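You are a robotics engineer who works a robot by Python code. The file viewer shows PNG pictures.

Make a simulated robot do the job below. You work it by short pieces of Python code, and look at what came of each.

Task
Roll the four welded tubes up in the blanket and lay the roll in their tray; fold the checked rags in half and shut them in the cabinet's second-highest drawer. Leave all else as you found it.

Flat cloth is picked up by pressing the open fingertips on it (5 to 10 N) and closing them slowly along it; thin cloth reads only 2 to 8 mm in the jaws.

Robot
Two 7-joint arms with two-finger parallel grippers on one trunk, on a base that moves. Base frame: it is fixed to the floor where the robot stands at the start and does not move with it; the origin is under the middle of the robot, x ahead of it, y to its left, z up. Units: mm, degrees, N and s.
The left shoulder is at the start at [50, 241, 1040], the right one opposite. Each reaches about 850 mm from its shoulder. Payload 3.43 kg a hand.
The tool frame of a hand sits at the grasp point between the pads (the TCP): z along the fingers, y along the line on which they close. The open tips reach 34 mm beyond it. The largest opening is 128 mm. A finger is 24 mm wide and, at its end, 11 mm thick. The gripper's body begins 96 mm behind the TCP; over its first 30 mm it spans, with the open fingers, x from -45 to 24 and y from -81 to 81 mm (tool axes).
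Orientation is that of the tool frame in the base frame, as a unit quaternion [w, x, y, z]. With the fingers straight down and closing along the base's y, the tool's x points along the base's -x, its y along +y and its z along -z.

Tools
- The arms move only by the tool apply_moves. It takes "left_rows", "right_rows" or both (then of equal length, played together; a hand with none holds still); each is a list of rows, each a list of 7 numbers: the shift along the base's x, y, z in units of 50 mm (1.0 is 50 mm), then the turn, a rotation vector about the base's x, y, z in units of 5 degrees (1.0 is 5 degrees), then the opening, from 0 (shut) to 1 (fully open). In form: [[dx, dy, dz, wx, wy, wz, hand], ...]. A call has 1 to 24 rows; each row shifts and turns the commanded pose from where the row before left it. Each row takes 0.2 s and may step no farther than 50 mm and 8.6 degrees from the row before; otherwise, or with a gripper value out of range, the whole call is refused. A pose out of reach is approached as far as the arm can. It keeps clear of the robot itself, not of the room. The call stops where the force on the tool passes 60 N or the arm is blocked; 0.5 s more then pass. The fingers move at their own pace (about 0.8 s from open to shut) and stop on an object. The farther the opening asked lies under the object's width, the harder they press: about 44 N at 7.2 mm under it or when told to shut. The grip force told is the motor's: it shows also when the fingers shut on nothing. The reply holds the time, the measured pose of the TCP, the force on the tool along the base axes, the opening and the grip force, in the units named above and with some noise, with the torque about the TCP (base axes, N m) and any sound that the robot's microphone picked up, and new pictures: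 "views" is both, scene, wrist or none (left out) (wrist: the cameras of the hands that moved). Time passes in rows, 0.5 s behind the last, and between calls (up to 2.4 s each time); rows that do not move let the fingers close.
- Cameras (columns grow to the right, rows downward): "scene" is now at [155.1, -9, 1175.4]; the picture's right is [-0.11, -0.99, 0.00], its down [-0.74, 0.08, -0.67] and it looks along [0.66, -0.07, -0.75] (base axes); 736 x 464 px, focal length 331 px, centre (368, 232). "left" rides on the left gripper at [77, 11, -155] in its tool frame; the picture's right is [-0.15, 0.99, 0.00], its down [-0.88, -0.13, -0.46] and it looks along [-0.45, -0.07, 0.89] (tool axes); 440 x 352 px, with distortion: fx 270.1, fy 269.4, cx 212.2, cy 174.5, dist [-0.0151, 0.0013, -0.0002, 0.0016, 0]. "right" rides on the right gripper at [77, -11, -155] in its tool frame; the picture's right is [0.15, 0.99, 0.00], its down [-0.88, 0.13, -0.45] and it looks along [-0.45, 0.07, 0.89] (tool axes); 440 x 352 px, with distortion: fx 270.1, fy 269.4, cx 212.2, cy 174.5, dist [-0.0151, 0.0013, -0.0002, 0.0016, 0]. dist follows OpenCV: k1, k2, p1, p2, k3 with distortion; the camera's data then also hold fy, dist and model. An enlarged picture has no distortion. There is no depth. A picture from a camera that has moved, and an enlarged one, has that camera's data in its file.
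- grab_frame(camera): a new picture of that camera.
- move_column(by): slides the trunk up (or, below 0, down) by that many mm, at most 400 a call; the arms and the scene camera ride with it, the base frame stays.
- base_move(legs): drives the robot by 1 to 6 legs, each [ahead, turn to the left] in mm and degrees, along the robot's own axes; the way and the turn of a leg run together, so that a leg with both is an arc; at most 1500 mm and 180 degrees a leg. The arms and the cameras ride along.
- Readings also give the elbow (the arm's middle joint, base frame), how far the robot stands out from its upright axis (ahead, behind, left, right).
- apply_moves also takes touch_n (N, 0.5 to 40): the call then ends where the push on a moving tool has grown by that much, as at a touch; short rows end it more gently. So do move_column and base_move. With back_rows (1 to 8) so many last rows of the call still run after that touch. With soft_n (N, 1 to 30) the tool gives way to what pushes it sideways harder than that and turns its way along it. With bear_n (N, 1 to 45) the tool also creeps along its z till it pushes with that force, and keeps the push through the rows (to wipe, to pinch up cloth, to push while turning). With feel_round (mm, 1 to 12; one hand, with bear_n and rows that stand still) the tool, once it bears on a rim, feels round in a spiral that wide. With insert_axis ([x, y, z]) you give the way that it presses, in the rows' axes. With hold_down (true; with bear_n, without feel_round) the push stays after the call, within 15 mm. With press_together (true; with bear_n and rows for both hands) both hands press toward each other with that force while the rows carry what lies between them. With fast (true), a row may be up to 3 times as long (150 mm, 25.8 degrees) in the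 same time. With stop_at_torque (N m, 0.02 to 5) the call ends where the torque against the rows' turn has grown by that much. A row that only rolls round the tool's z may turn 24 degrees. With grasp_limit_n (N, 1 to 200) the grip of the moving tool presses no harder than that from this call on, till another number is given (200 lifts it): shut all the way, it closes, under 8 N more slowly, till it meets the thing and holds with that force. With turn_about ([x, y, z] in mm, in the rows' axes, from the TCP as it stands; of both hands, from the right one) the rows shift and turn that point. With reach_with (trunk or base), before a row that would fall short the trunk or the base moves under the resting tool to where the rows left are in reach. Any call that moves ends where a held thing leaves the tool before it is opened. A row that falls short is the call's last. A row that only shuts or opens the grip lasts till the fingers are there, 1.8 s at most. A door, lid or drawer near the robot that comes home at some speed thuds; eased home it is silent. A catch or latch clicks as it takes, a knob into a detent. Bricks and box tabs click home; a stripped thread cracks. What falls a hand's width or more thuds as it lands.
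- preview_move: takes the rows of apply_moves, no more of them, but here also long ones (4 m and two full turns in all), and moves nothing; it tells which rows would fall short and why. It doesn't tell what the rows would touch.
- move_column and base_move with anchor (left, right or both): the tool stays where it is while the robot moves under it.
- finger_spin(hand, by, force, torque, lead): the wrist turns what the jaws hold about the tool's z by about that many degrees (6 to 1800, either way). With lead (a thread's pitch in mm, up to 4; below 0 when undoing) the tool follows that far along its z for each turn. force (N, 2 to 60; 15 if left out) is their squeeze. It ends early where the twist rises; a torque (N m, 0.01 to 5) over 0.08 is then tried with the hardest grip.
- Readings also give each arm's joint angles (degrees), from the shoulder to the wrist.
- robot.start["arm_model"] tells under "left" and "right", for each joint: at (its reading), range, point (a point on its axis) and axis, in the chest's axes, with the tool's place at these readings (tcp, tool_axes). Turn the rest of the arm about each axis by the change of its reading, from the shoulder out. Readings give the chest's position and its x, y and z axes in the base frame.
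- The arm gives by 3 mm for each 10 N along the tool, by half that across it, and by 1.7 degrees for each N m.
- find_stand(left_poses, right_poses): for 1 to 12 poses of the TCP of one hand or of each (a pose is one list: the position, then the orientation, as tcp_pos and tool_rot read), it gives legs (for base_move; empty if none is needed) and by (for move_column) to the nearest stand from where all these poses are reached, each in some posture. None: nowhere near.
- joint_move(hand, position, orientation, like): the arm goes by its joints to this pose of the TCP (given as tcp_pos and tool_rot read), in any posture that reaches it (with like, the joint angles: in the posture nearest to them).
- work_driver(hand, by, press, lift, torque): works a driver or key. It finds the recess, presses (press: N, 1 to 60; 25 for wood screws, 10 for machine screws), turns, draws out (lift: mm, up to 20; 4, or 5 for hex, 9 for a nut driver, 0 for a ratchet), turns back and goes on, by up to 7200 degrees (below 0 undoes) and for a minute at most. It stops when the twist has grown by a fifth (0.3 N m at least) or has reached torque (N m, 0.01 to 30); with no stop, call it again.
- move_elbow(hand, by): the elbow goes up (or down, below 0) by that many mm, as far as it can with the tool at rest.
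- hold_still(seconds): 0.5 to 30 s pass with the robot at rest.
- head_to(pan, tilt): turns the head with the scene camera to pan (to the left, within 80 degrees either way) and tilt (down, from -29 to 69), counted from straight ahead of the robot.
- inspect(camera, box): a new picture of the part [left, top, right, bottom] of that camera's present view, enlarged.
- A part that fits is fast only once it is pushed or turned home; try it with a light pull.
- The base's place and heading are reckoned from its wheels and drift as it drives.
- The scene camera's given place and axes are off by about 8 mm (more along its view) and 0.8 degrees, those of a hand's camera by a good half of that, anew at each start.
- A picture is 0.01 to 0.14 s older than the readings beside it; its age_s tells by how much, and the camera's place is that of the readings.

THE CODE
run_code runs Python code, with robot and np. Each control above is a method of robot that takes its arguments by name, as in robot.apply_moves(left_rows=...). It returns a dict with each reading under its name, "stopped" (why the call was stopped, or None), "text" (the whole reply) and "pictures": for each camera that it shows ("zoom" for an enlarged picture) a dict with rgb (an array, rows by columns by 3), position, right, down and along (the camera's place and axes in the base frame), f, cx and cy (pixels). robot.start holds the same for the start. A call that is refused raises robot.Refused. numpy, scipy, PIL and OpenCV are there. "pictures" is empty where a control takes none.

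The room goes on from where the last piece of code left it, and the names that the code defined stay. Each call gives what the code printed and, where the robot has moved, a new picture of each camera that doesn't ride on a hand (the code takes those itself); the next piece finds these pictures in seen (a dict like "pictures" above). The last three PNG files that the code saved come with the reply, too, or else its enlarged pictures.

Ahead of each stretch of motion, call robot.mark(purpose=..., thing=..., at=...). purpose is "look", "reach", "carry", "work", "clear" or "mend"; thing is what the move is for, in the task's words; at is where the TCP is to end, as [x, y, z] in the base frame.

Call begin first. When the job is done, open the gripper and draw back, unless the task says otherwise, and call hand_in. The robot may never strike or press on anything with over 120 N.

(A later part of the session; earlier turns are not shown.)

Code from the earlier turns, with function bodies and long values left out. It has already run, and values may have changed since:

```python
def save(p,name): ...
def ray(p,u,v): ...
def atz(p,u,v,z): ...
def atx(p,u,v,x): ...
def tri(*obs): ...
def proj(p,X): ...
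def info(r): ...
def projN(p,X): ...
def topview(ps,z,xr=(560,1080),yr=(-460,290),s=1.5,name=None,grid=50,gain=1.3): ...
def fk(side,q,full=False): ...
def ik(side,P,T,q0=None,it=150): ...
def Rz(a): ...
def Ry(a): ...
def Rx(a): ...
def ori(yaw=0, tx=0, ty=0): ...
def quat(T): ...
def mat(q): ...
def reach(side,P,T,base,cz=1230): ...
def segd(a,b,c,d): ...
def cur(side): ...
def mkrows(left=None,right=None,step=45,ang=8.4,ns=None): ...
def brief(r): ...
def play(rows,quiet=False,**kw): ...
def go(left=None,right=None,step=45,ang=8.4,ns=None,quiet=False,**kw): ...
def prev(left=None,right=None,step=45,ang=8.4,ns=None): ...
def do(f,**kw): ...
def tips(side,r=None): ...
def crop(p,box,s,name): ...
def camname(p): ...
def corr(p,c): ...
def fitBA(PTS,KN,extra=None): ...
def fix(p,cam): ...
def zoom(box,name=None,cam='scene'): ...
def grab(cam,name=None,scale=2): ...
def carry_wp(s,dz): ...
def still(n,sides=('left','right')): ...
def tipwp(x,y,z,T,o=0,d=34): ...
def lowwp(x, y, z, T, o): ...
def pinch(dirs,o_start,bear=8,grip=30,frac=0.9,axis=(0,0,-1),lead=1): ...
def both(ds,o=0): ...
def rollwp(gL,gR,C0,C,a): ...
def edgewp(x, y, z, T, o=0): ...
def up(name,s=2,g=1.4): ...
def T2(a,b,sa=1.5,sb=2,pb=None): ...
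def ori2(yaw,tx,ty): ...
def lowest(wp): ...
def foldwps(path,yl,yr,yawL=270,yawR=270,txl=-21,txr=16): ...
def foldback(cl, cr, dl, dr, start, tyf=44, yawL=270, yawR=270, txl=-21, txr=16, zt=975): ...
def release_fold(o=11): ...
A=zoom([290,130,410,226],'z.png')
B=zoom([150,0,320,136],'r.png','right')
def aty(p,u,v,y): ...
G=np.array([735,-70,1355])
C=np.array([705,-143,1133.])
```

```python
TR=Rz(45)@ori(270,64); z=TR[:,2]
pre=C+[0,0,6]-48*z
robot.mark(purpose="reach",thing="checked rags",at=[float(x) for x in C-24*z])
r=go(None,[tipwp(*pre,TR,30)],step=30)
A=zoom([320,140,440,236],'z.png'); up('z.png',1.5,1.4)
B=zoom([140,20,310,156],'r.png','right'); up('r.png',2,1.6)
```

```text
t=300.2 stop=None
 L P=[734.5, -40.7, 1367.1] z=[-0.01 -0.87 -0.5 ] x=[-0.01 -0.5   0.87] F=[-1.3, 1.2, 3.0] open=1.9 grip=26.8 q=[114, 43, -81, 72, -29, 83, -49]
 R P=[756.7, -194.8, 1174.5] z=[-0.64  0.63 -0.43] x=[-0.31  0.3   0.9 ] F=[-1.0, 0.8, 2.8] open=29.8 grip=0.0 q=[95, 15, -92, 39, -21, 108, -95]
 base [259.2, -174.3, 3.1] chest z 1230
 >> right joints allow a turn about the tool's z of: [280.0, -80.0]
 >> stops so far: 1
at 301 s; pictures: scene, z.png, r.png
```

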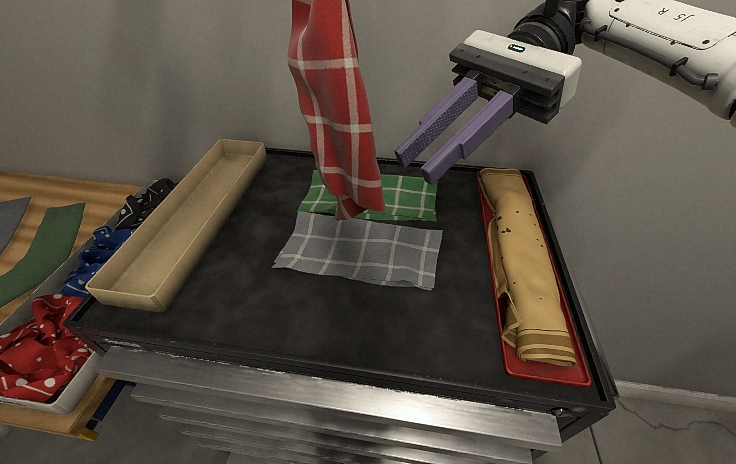

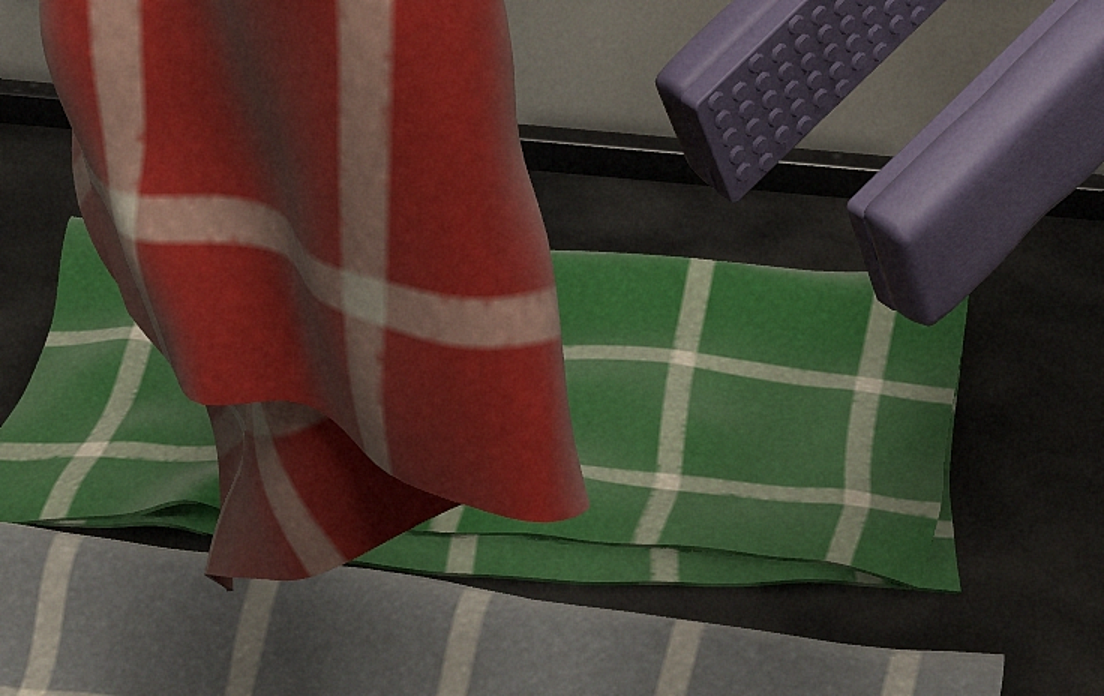

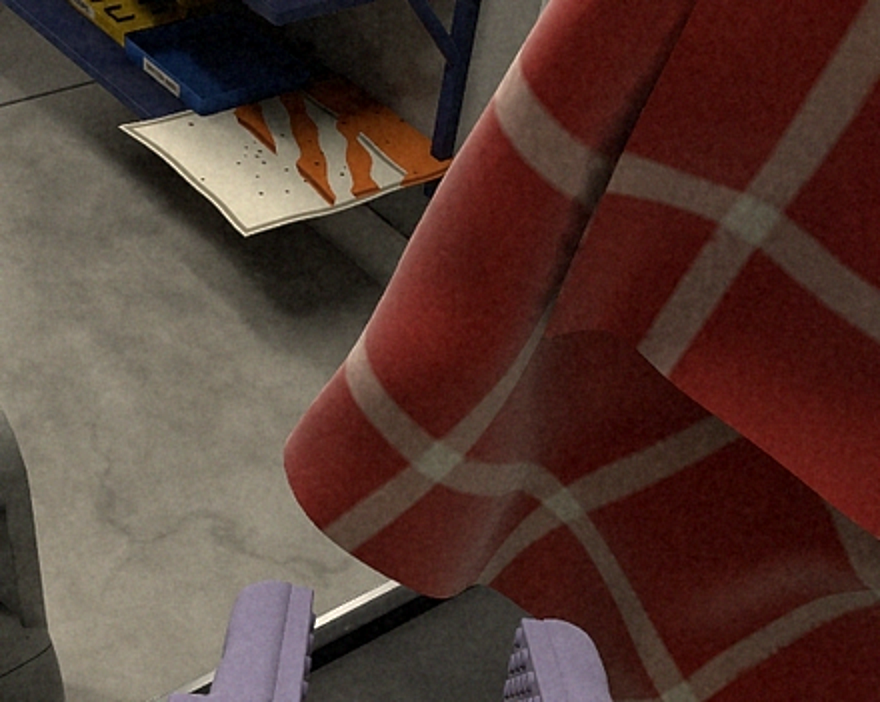

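```python
pr=grab('right','r.png'); up('r.png',1,1.5)
A=zoom([270,0,420,225],'z.png'); up('z.png',1.5,1.4)
pl=zoom([160,100,300,240],'l.png','left'); up('l.png',2,1.4)
```

```text
at 301 s; pictures: r.png, z.png, l.png
```

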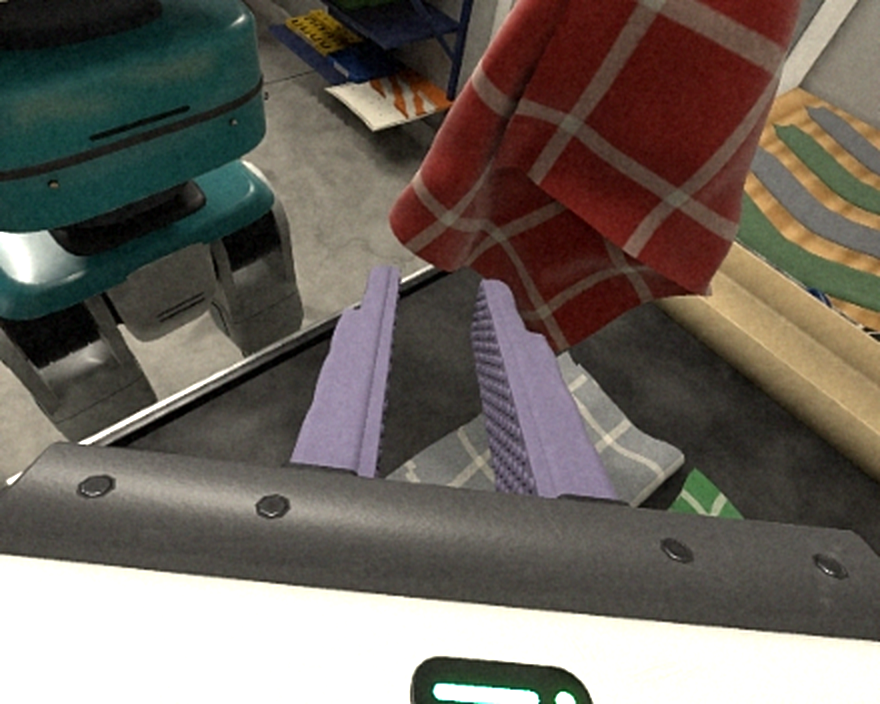

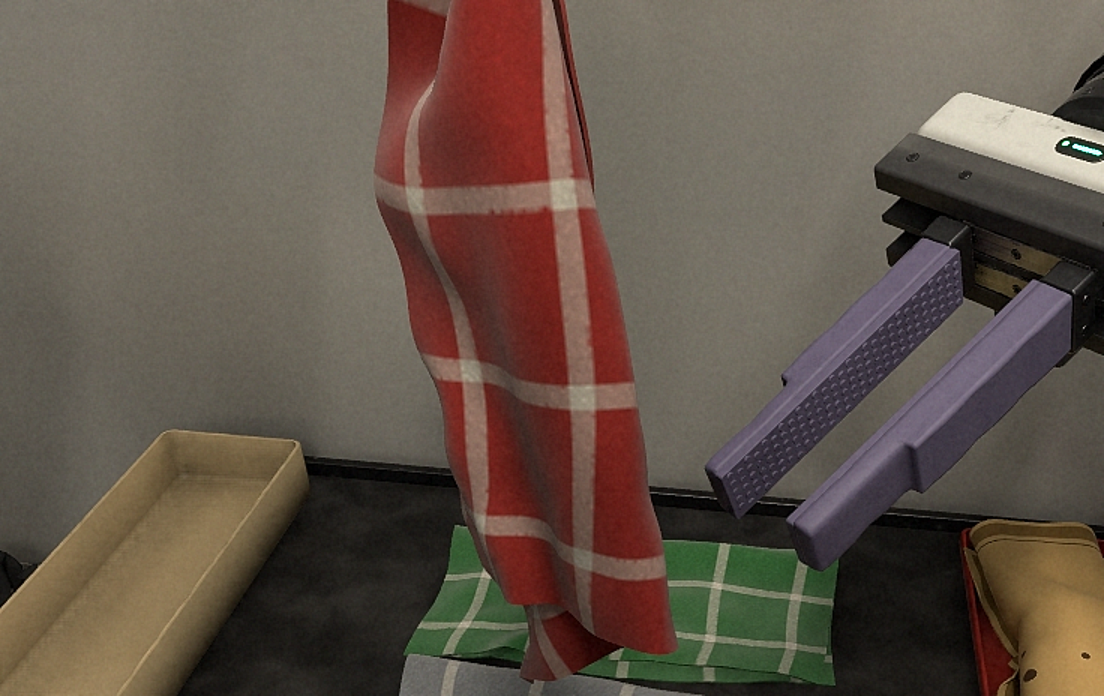

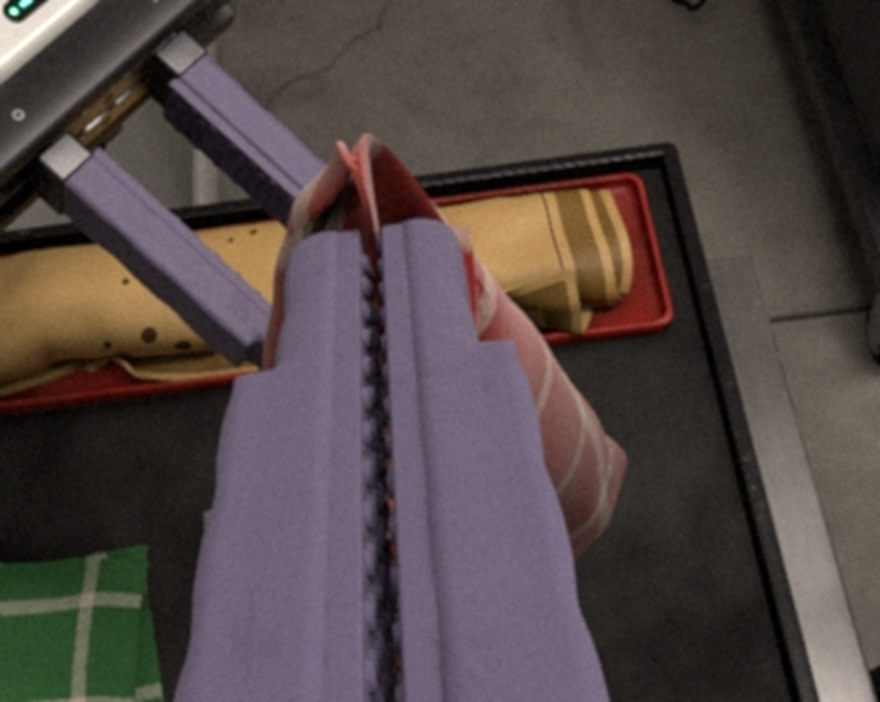

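```python
def tri2(a,b,p,u,v):
    a=np.array(a,float); d1=np.array(b,float)-a; d1/=np.linalg.norm(d1)
    rr=ray(p,u,v); o,d2=(rr if len(rr)==2 else (np.array(p['position']),rr)); d2=d2/np.linalg.norm(d2)
    t=np.linalg.lstsq(np.c_[d1,-d2],o-a,rcond=None)[0]; X1=a+t[0]*d1; X2=o+t[1]*d2
    return np.round((X1+X2)/2),round(np.linalg.norm(X1-X2),1)
print('farC',tri2([712,-150,1197],[715,-105,1177],B,545/2,335/2))
print('farS1',tri2([721,-150,1200],[727,-105,1180],B,660/2,365/2))
print('farS2',tri2([755,-150,1196],[769,-105,1175],pr,630/2,253/2))
print('farSil',tri2([771,-150,1194],[789,-105,1173],pr,707/2,295/2))
print('nearS',tri2([693,-150,1138],[692,-105,1104],B,340/2,537/2))
print('nearX',tri2([704,-150,1166],[705,-105,1138],B,437/2,460/2))
print('nearC',tri2([705,-150,1137],[706,-105,1103],B,460/2,595/2))
B4=zoom([220,50,300,114],'r.png','right'); up('r.png',2,2.0)
```

```text
farC (array([ 714., -129., 1187.]), np.float64(0.6))
farS1 (array([ 726., -114., 1184.]), np.float64(0.3))
farS2 (array([ 771.,  -99., 1172.]), np.float64(0.6))
farSil (array([ 802.,  -73., 1158.]), np.float64(0.0))
nearS (array([ 693., -146., 1136.]), np.float64(0.9))
nearX (array([ 704., -137., 1158.]), np.float64(0.6))
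nearC (array([ 705., -122., 1117.]), np.float64(1.6))
at 301 s; pictures: r.png
```

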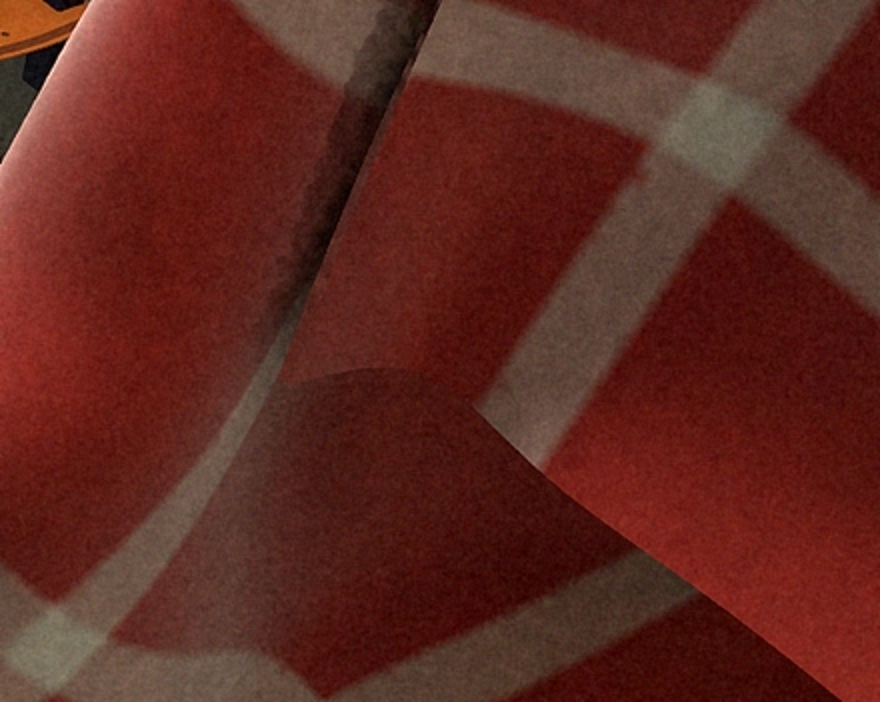

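```python
A=zoom([325,190,375,230],'z.png'); up('z.png',1.5,2.0)
B=zoom([220,100,340,196],'r.png','right'); up('r.png',2,2.2)
```

```text
at 301 s; pictures: z.png, r.png
```

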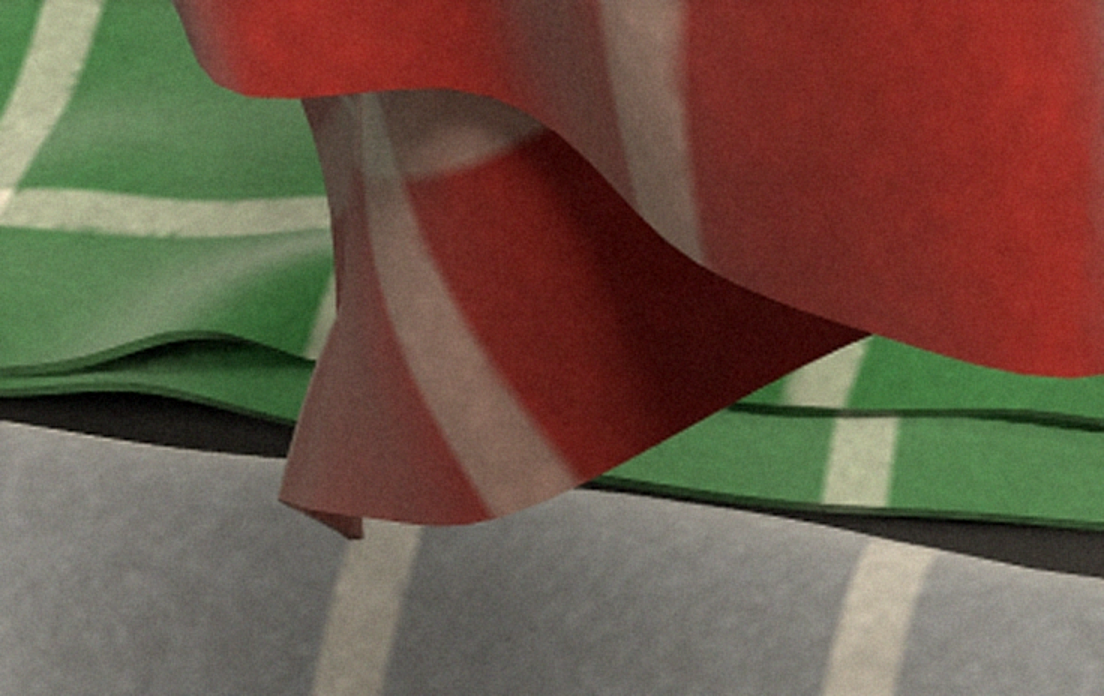

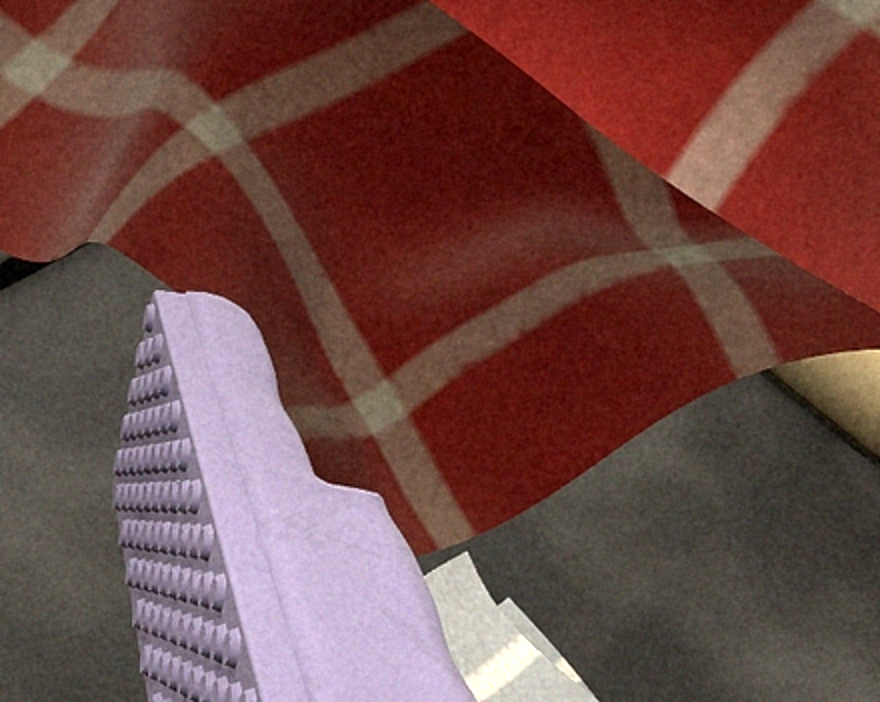

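```python
print('cross',T2((385,150),(380,410)))
print('s5p end',T2((337,300),(455,545)),T2((330,200),(455,545)))
print('s5 end',T2((535,500),(265,420)),T2((535,500),(230,420)))
print('s4 cross', 'B',[np.round(aty(B,215/2,130/2,y)).tolist() for y in (-120,-110,-100)])
for X in ([746.5,-84,1060.7],[714,-129,1187]): print(X,np.round(np.array(proj(A,X))*1.5),np.round(np.array(proj(B,X))*2))
for z in (1055,1062,1070,1080): print('bend',np.round(atz(A,280/1.5,500/1.5,z)),'tip',np.round(atz(A,358/1.5,538/1.5,z)),'s5',np.round(atz(A,535/1.5,500/1.5,z)))
```

```text
cross (array([ 744.5,  -90.8, 1101.7]), [0.3, 0.3])
s5p end (array([ 760.1,  -81.1, 1075.5]), [2.8, 2.8]) (array([ 762.2,  -82.5, 1081.2]), [0.0, 0.0])
s5 end (array([ 729.2, -100.3, 1087.5]), [4.7, 4.7]) (array([ 726.5, -102.5, 1088. ]), [2.3, 2.3])
s4 cross B [[721.0, -120.0, 1153.0], [714.0, -110.0, 1143.0], [708.0, -100.0, 1133.0]]
[746.5, -84, 1060.7] [326. 542.] [337. 559.]
[714, -129, 1187] [ 879. -636.] [ 191. -111.]
bend [ 757.  -78. 1055.] tip [ 753.  -85. 1055.] s5 [ 759.  -98. 1055.]
bend [ 749.  -80. 1062.] tip [ 746.  -87. 1062.] s5 [ 752.  -99. 1062.]
bend [ 741.  -82. 1070.] tip [ 738.  -89. 1070.] s5 [ 743. -101. 1070.]
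bend [ 730.  -85. 1080.] tip [ 727.  -91. 1080.] s5 [ 733. -103. 1080.]
at 301 s; pictures: none, as the robot has not moved
```

```python
C2=np.array([746,-85,1063.])
for a in (-35,-50):
  for tx in (85,95,105):
    T=Rz(a)@ori(270,tx); z=T[:,2]; h=np.array([z[0],z[1],0]); h/=np.linalg.norm(h)
    g=C2+[0,0,6]+7*h; pre=g-45*z
    WR=[tipwp(725,-190,1105,Rz(10)@ori(270,72),30),tipwp(705,-140,1075,Rz(a+12)@ori(270,tx-6),30),tipwp(*pre,T,30),tipwp(*g,T,30)]
    print(a,tx,np.round(z,2),lowest(WR[2]),np.round(WR[2][0]-236*z),end=' ')
    r=prev(None,WR)
```

```text
-35 85 [ 0.57  0.82 -0.09] (1062.0, 993.4) [ 570. -336. 1096.] 13 rows: every row is in reach
-35 95 [0.57 0.82 0.09] (1054.1, 955.2) [ 570. -336. 1042.] 13 rows: every row is in reach
-35 105 [0.55 0.79 0.26] (1046.7, 914.4) [ 575. -329.  987.] 14 rows: every row is in reach
-50 85 [ 0.76  0.64 -0.09] (1062.0, 993.4) [ 511. -282. 1096.] 14 rows: every row is in reach
-50 95 [0.76 0.64 0.09] (1054.1, 955.2) [ 511. -282. 1042.] 15 rows: every row is in reach
-50 105 [0.74 0.62 0.26] (1046.7, 914.4) [ 518. -276.  987.] 15 rows: every row is in reach
at 301 s; pictures: scene
```

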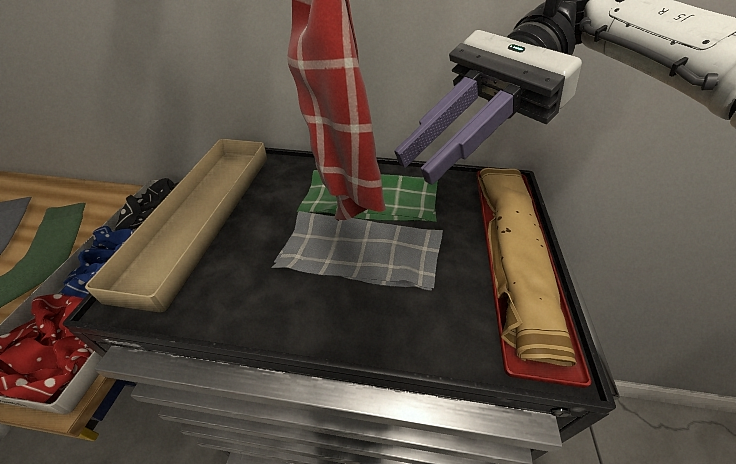

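```python
PL,TL,_=cur('left'); C2=np.array([746,-85,1123.])
a=-50; TR=Rz(a)@ori(270,98); z=TR[:,2]; h=np.array([z[0],z[1],0]); h/=np.linalg.norm(h)
g=C2+[0,0,6]+7*h; pre=g-42*z
WR=[tipwp(730,-192,1140,Rz(12)@ori(270,76),30),tipwp(708,-150,1122,Rz(-30)@ori(270,90),30),tipwp(*pre,TR,30)]
WL=[(PL+[0,0,25],TL,0),(PL+[0,0,55],TL,0),(PL+[0,0,60],TL,0)]
print([lowest(w) for w in WR]); r=prev(WL,WR)
if 'every row' in r['text']:
    robot.mark(purpose="reach",thing="checked rags",at=[float(x) for x in g-34*z])
    r=go(WL,WR,step=30)
    A=zoom([290,140,410,216],'z.png'); up('z.png',1.5,1.6)
    B=zoom([140,40,310,176],'r.png','right'); up('r.png',2,1.6)
```

```text
[(1129.3, 1084.4), (1111.0, 1030.0), (1112.3, 1003.0)]
14 rows: every row is in reach
t=303.9 stop=None
 L P=[734.4, -41.4, 1427.2] z=[-0.01 -0.87 -0.5 ] x=[-0.01 -0.5   0.87] F=[-0.6, 1.6, 1.2] open=1.9 grip=26.7 q=[120, 36, -79, 60, -29, 90, -46]
 R P=[694.1, -128.7, 1118.0] z=[0.76 0.63 0.14] x=[-0.1  -0.09  0.99] F=[-1.3, -1.5, -1.0] open=29.8 grip=0.1 q=[29, 33, -66, 134, -38, -44, -109]
 base [259.2, -174.3, 3.1] chest z 1230
 >> left joints allow a turn about the tool's z of: [130.0, -240.0]
 >> right joints allow a turn about the tool's z of: [150.0, -130.0]
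 >> stops so far: 1
at 304 s; pictures: scene, z.png, r.png
```

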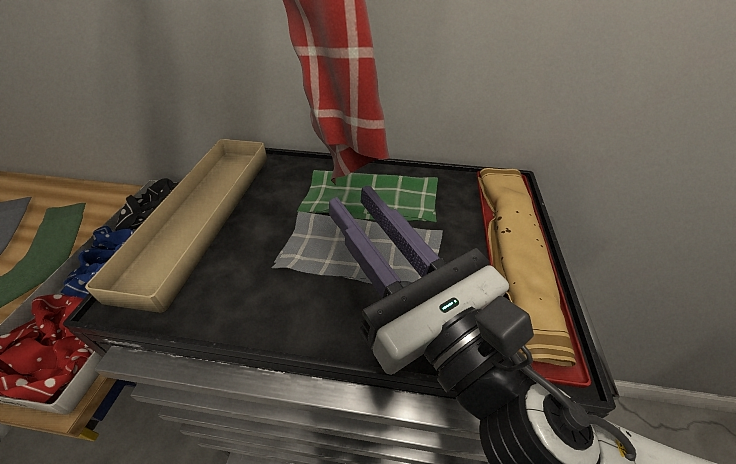

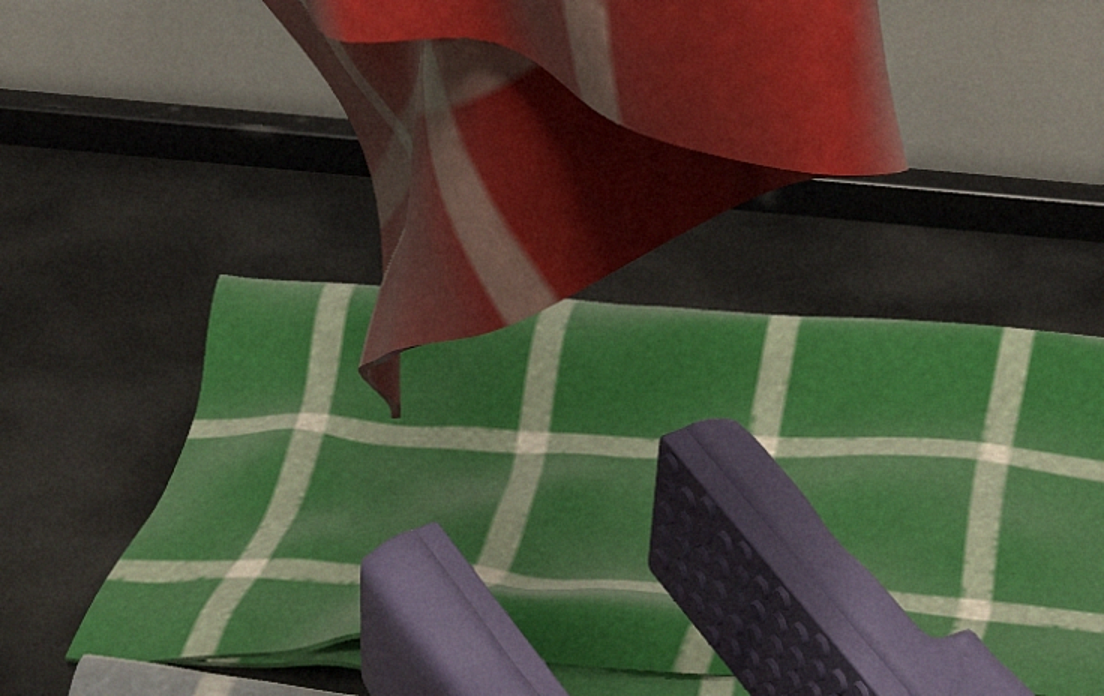

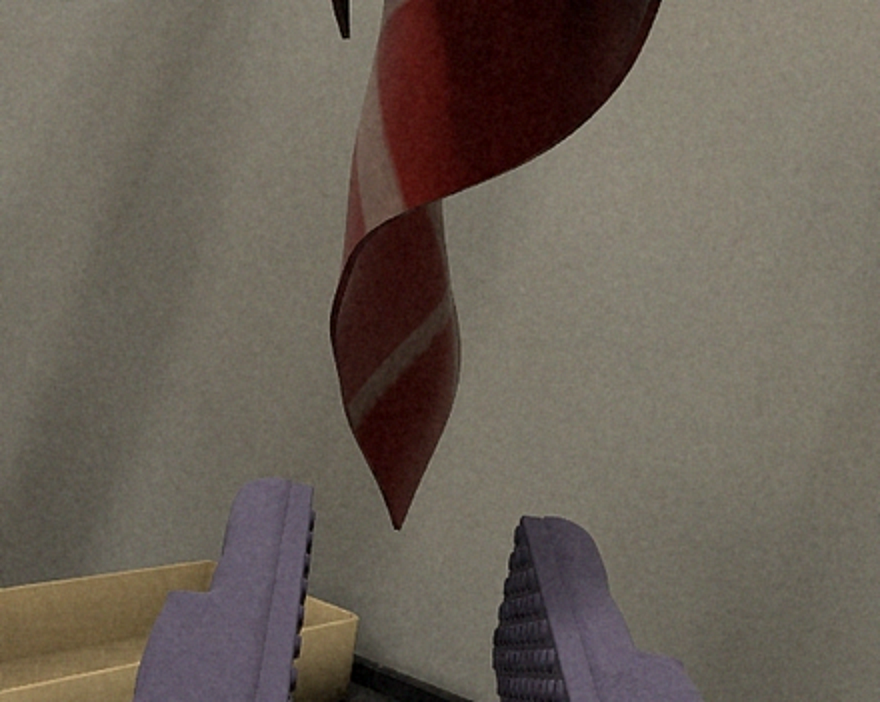

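```python
print('tip',T2((397,415),(398,528)))
print('s end',T2((530,315),(392,218)))
print('bend',T2((360,370),(333,320)),T2((360,370),(350,420)))
P,T,_=cur('right'); print('my tip',np.round(P+34*T[:,2]))
for X in [T2((397,415),(398,528))[0],T2((530,315),(392,218))[0],T2((360,370),(333,320))[0]]: print(np.round(T.T@(X-P),1))
```

```text
tip (array([ 750. ,  -82.5, 1118.1]), [1.1, 1.1])
s end (array([ 701.4, -110. , 1170.4]), [0.5, 0.5])
bend (array([ 714.4,  -89.1, 1153.6]), [2.9, 2.9]) (array([ 732.5,  -82.6, 1138. ]), [0.8, 0.8])
my tip [ 720. -107. 1123.]
[-9.9 -0.  71.8]
[49.5 -9.9 24.6]
[ 29.6 -17.7  45.4]
at 304 s; pictures: none, as the robot has not moved
```

```python
X=np.array([750,-82.5,1118.]); TR=Rz(-56)@ori(270,98)
Pg=X-TR@np.array([-7,0,25.])
WR=[(Pg,TR,30),(Pg,TR,0)]
r=prev(None,WR)
r=go(None,WR,step=18,ns=[0,4],grasp_limit_n=30)
A=zoom([290,140,410,216],'z.png'); up('z.png',1.5,1.6)
B=zoom([140,80,310,216],'r.png','right'); up('r.png',2,1.6)
```

```text
3 rows: every row is in reach
t=307.5 stop=None
 L P=[734.6, -41.0, 1426.8] z=[-0.01 -0.87 -0.5 ] x=[-0.01 -0.5   0.87] F=[-0.9, 1.4, 0.9] open=1.9 grip=26.5 q=[120, 36, -79, 60, -29, 90, -46]
 R P=[729.0, -97.3, 1122.0] z=[0.82 0.56 0.14] x=[-0.11 -0.08  0.99] F=[-2.1, -1.1, -1.7] open=1.9 grip=27.3 q=[32, 23, -66, 125, -38, -50, -112]
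 base [259.2, -174.3, 3.1] chest z 1230
 >> right joints allow a turn about the tool's z of: [100.0, -140.0]
 >> stops so far: 1
at 308 s; pictures: scene, z.png, r.png
```

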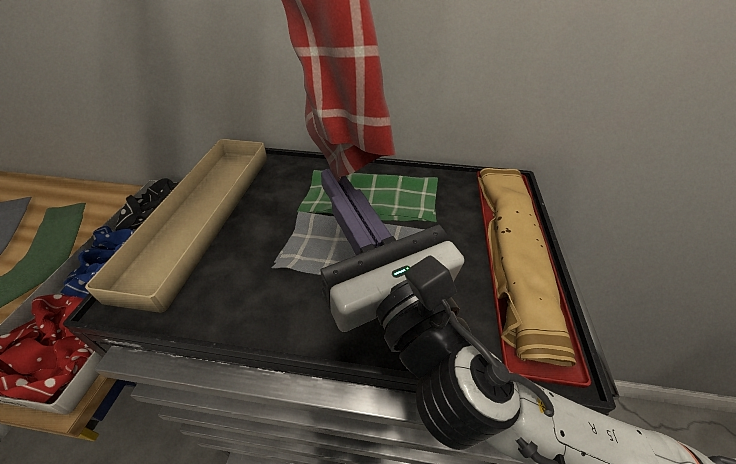

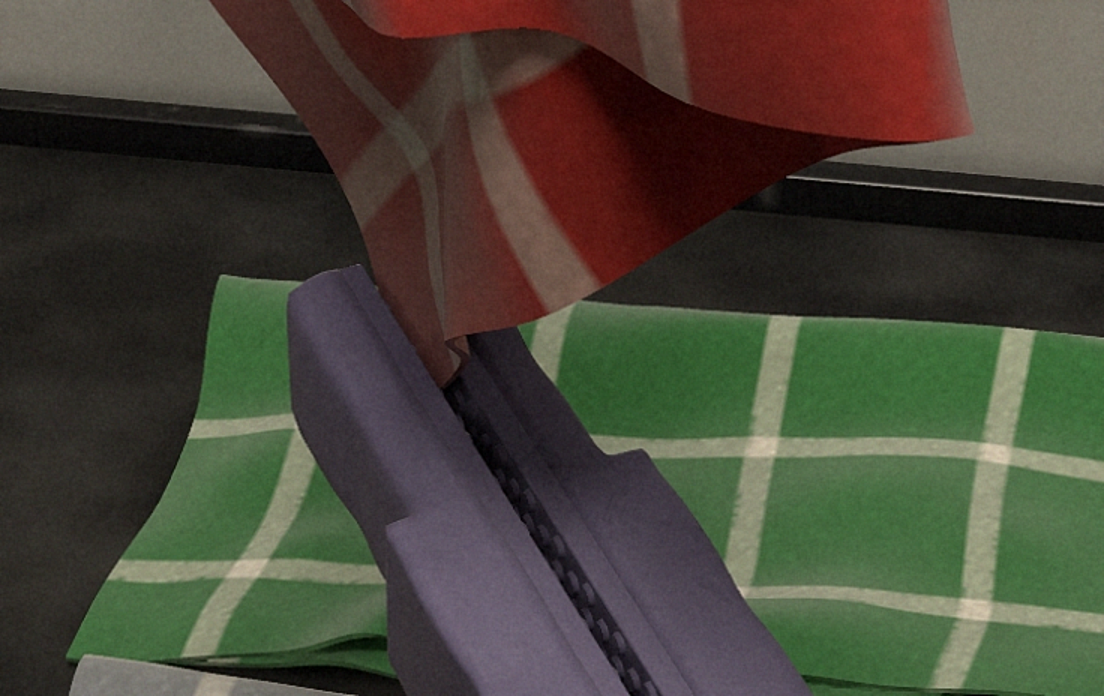

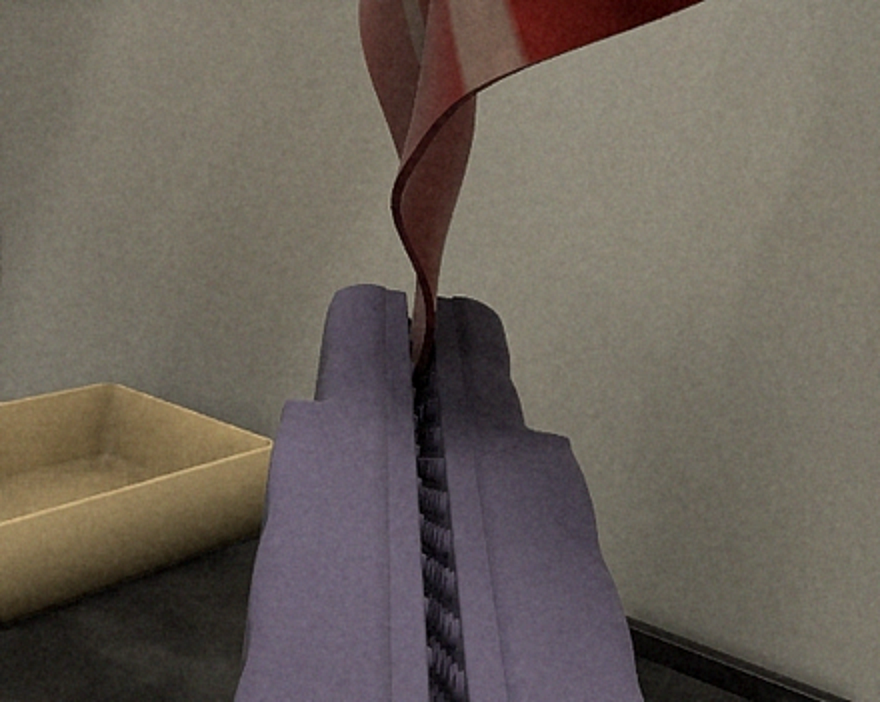

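```python
WL=[tipwp(740,10,1385,ori(90,-60),0),tipwp(740,55,1300,ori(90,-60),0),tipwp(740,35,1185,ori(90,-62),0),tipwp(740,-30,1105,ori(90,-64),0)]
WR=[tipwp(752,-170,1190,Rz(-35)@ori(270,70),0),tipwp(744,-212,1290,ori2(270,32,28),0),tipwp(738,-170,1345,ori2(270,20,23),0),tipwp(735,-130,1352,ori2(270,15,20),0)]
for a,b in zip(WL,WR): print(round(np.linalg.norm(a[0]+34*a[1][:,2]-b[0]-34*b[1][:,2])),lowest(a),lowest(b))
r=prev(WL,WR,step=40)
```

```text
266 (1375.5, 1374.8) (1179.7, 1151.1)
267 (1290.5, 1289.8) (1279.7, 1328.3)
260 (1175.3, 1169.0) (1337.2, 1411.6)
267 (1095.1, 1083.2) (1345.6, 1431.3)
18 rows: every row is in reach
at 308 s; pictures: scene
```

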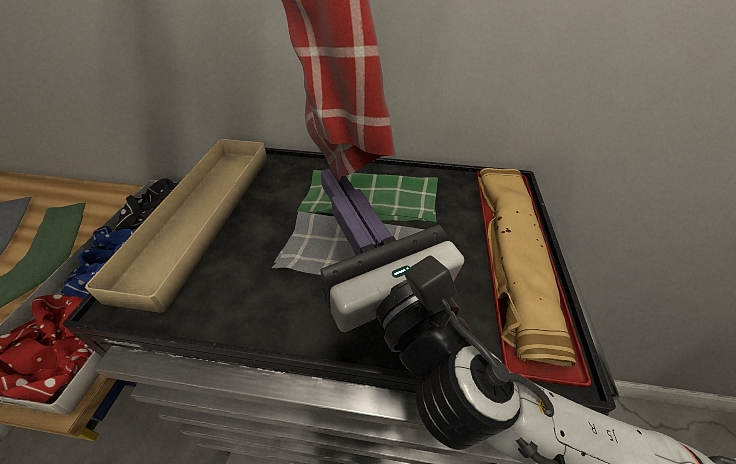

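```python
robot.mark(purpose="carry",thing="checked rags",at=[float(x) for x in WR[-1][0]])
r=go(WL,WR,step=40)
p=grab('scene','s.png'); pl=grab('left','l.png')
```

```text
t=314.4 stop=None
 L P=[739.8, 1.4, 1121.1] z=[-0.   -0.9  -0.44] x=[ 0.   -0.44  0.9 ] F=[-1.4, 0.9, 3.3] open=1.9 grip=26.3 q=[87, 58, -86, 88, -30, 66, -76]
 R P=[723.2, -138.5, 1382.6] z=[ 0.33  0.26 -0.91] x=[-0.09  0.97  0.24] F=[-0.5, 1.1, -2.2] open=1.9 grip=27.0 q=[151, 8, -113, 67, -38, 82, -36]
 base [259.2, -174.3, 3.1] chest z 1230
 >> left joints allow a turn about the tool's z of: [100.0, -270.0]
 >> right joints allow a turn about the tool's z of: [220.0, -140.0]
 >> stops so far: 1
at 316 s; pictures: scene, s.png, l.png
```

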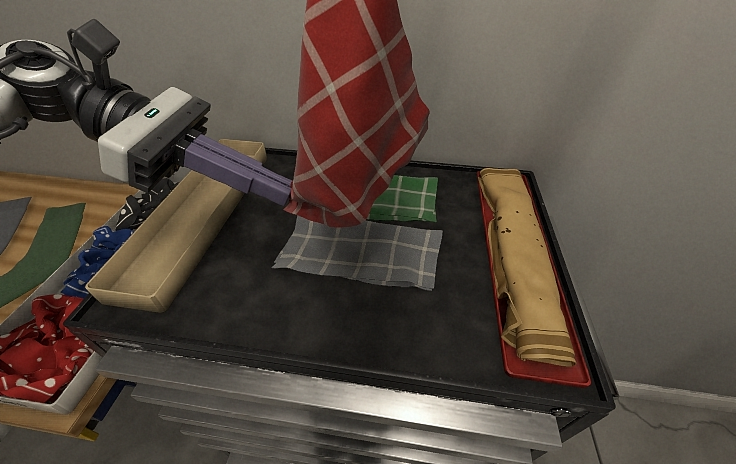

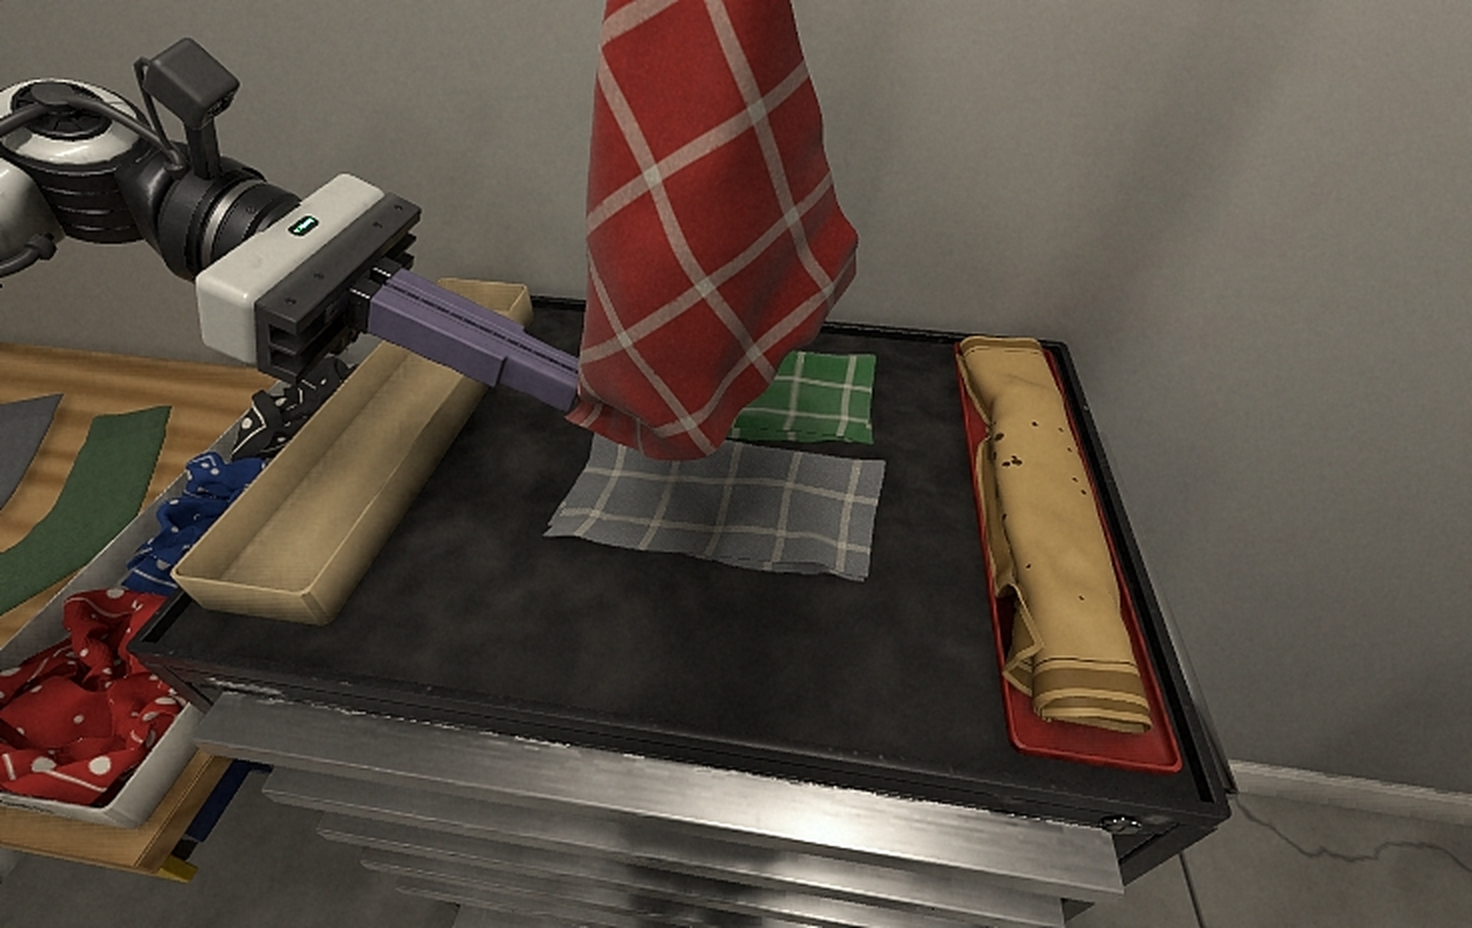

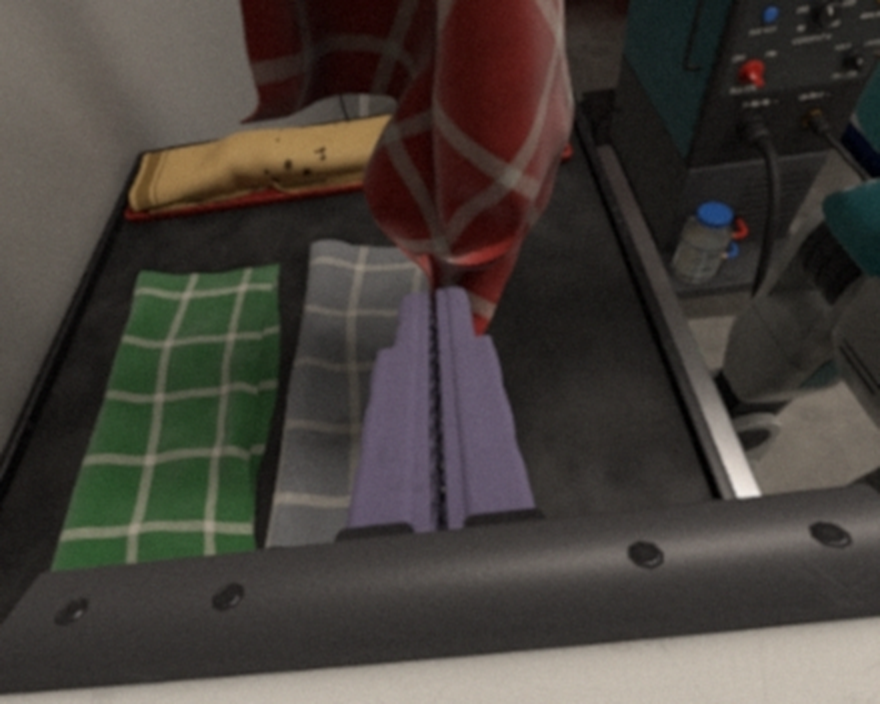

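```python
PL,TL,_=cur('left')
WL=[(PL+[0,-6,-4],TL,22),tipwp(752,10,1125,ori(90,-62),30)]
robot.mark(purpose="reach",thing="checked rags",at=[float(x) for x in WL[-1][0]])
r=go(WL,None,step=20,ns=[3,0])
```

```text
t=317.9 stop=None
 L P=[751.4, 39.8, 1140.7] z=[ 0.01 -0.89 -0.46] x=[ 0.   -0.46  0.89] F=[-1.6, -0.8, 1.6] open=29.8 grip=0.1 q=[89, 58, -85, 81, -31, 74, -76]
 R P=[723.3, -138.6, 1382.5] z=[ 0.33  0.26 -0.91] x=[-0.09  0.96  0.25] F=[-0.8, 0.9, -2.4] open=1.9 grip=27.3 q=[151, 8, -113, 67, -38, 82, -36]
 base [259.2, -174.3, 3.1] chest z 1230
 >> left joints allow a turn about the tool's z of: [100.0, -270.0]
 >> stops so far: 1
at 318 s; pictures: scene
```

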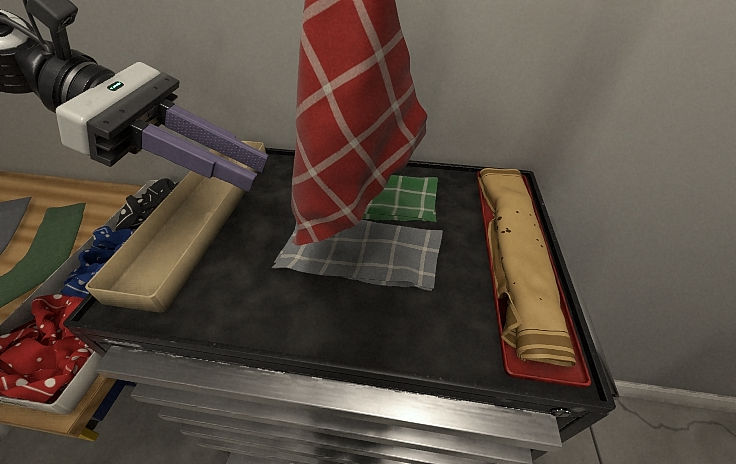

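```python
p=grab('scene','s.png'); pl=grab('left','l.png'); up('l.png',1,1.5)
```

```text
at 320 s; pictures: s.png, l.png
```

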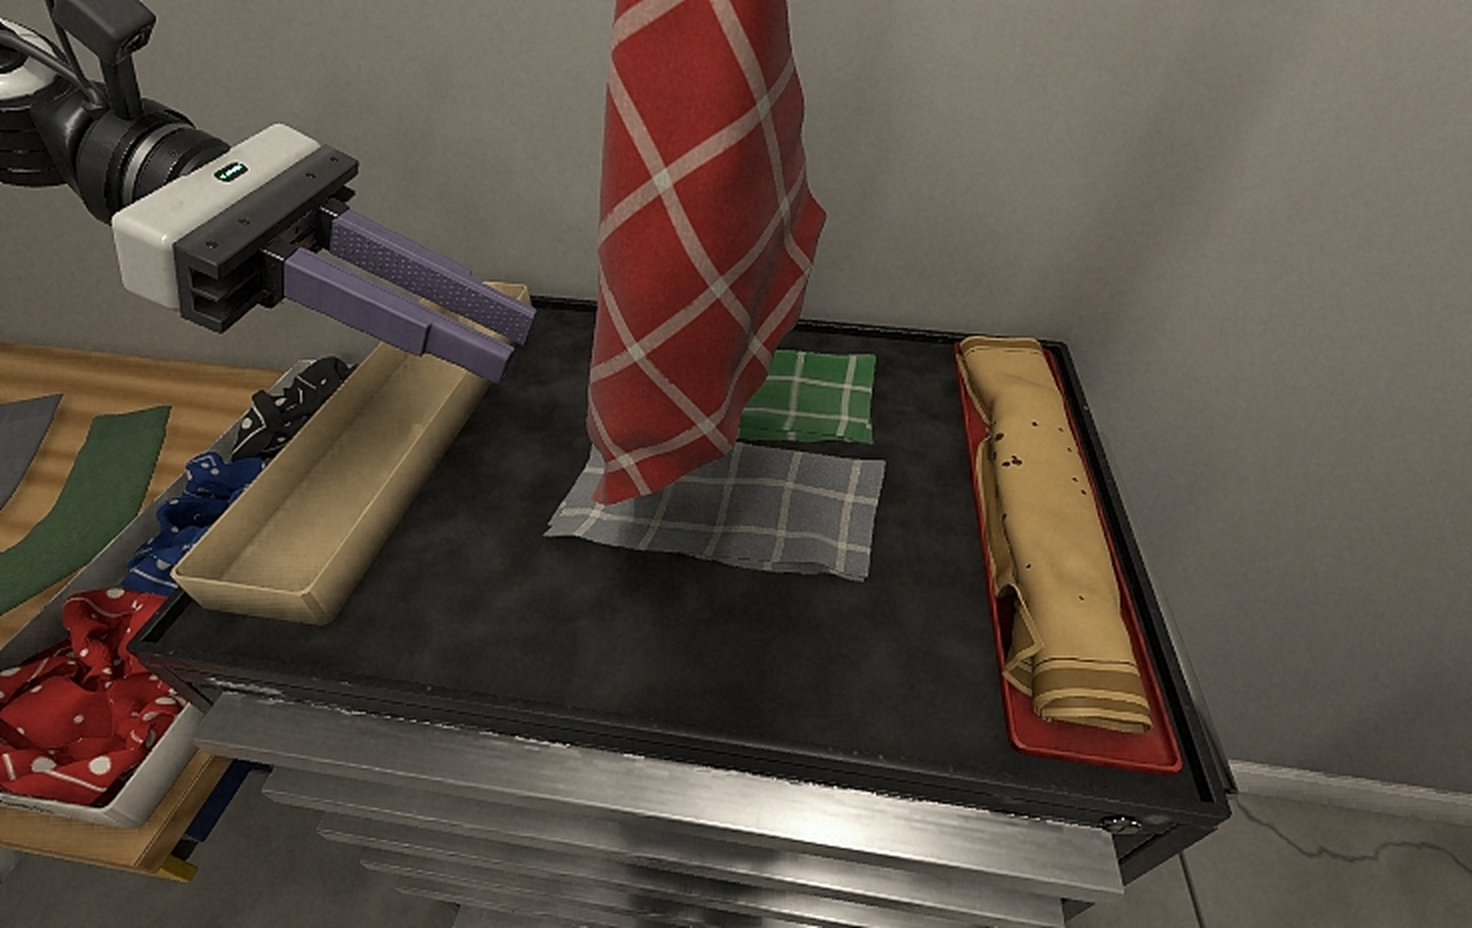

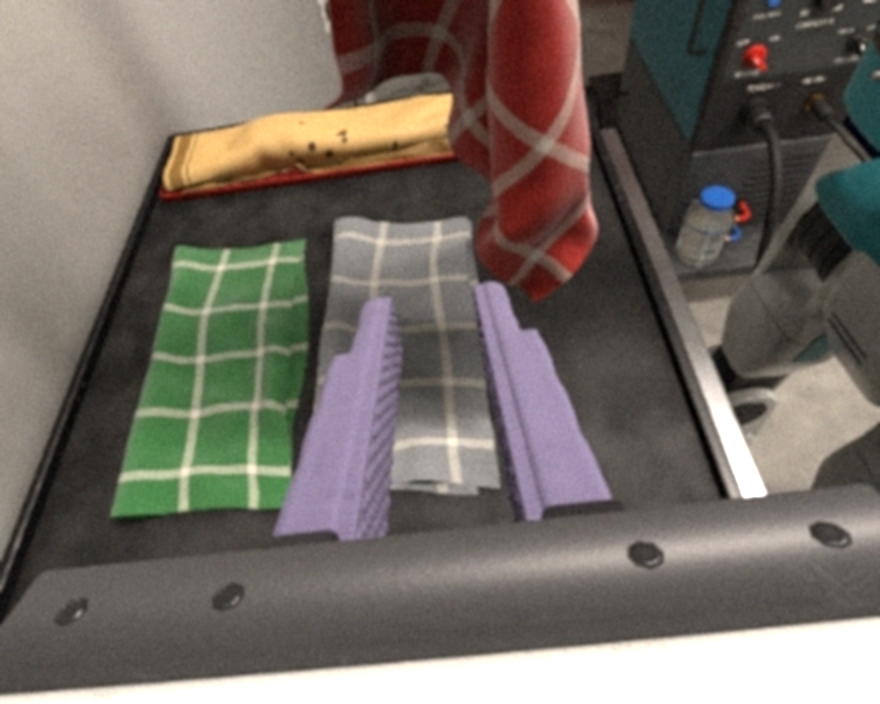

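```python
A=zoom([270,40,450,270],'z.png'); up('z.png',2,1.4)
B=zoom([130,0,320,160],'l.png','left'); up('l.png',2,1.7)
pr=grab('right','r.png'); up('r.png',1,1.4)
```

```text
at 322 s; pictures: z.png, l.png, r.png
```

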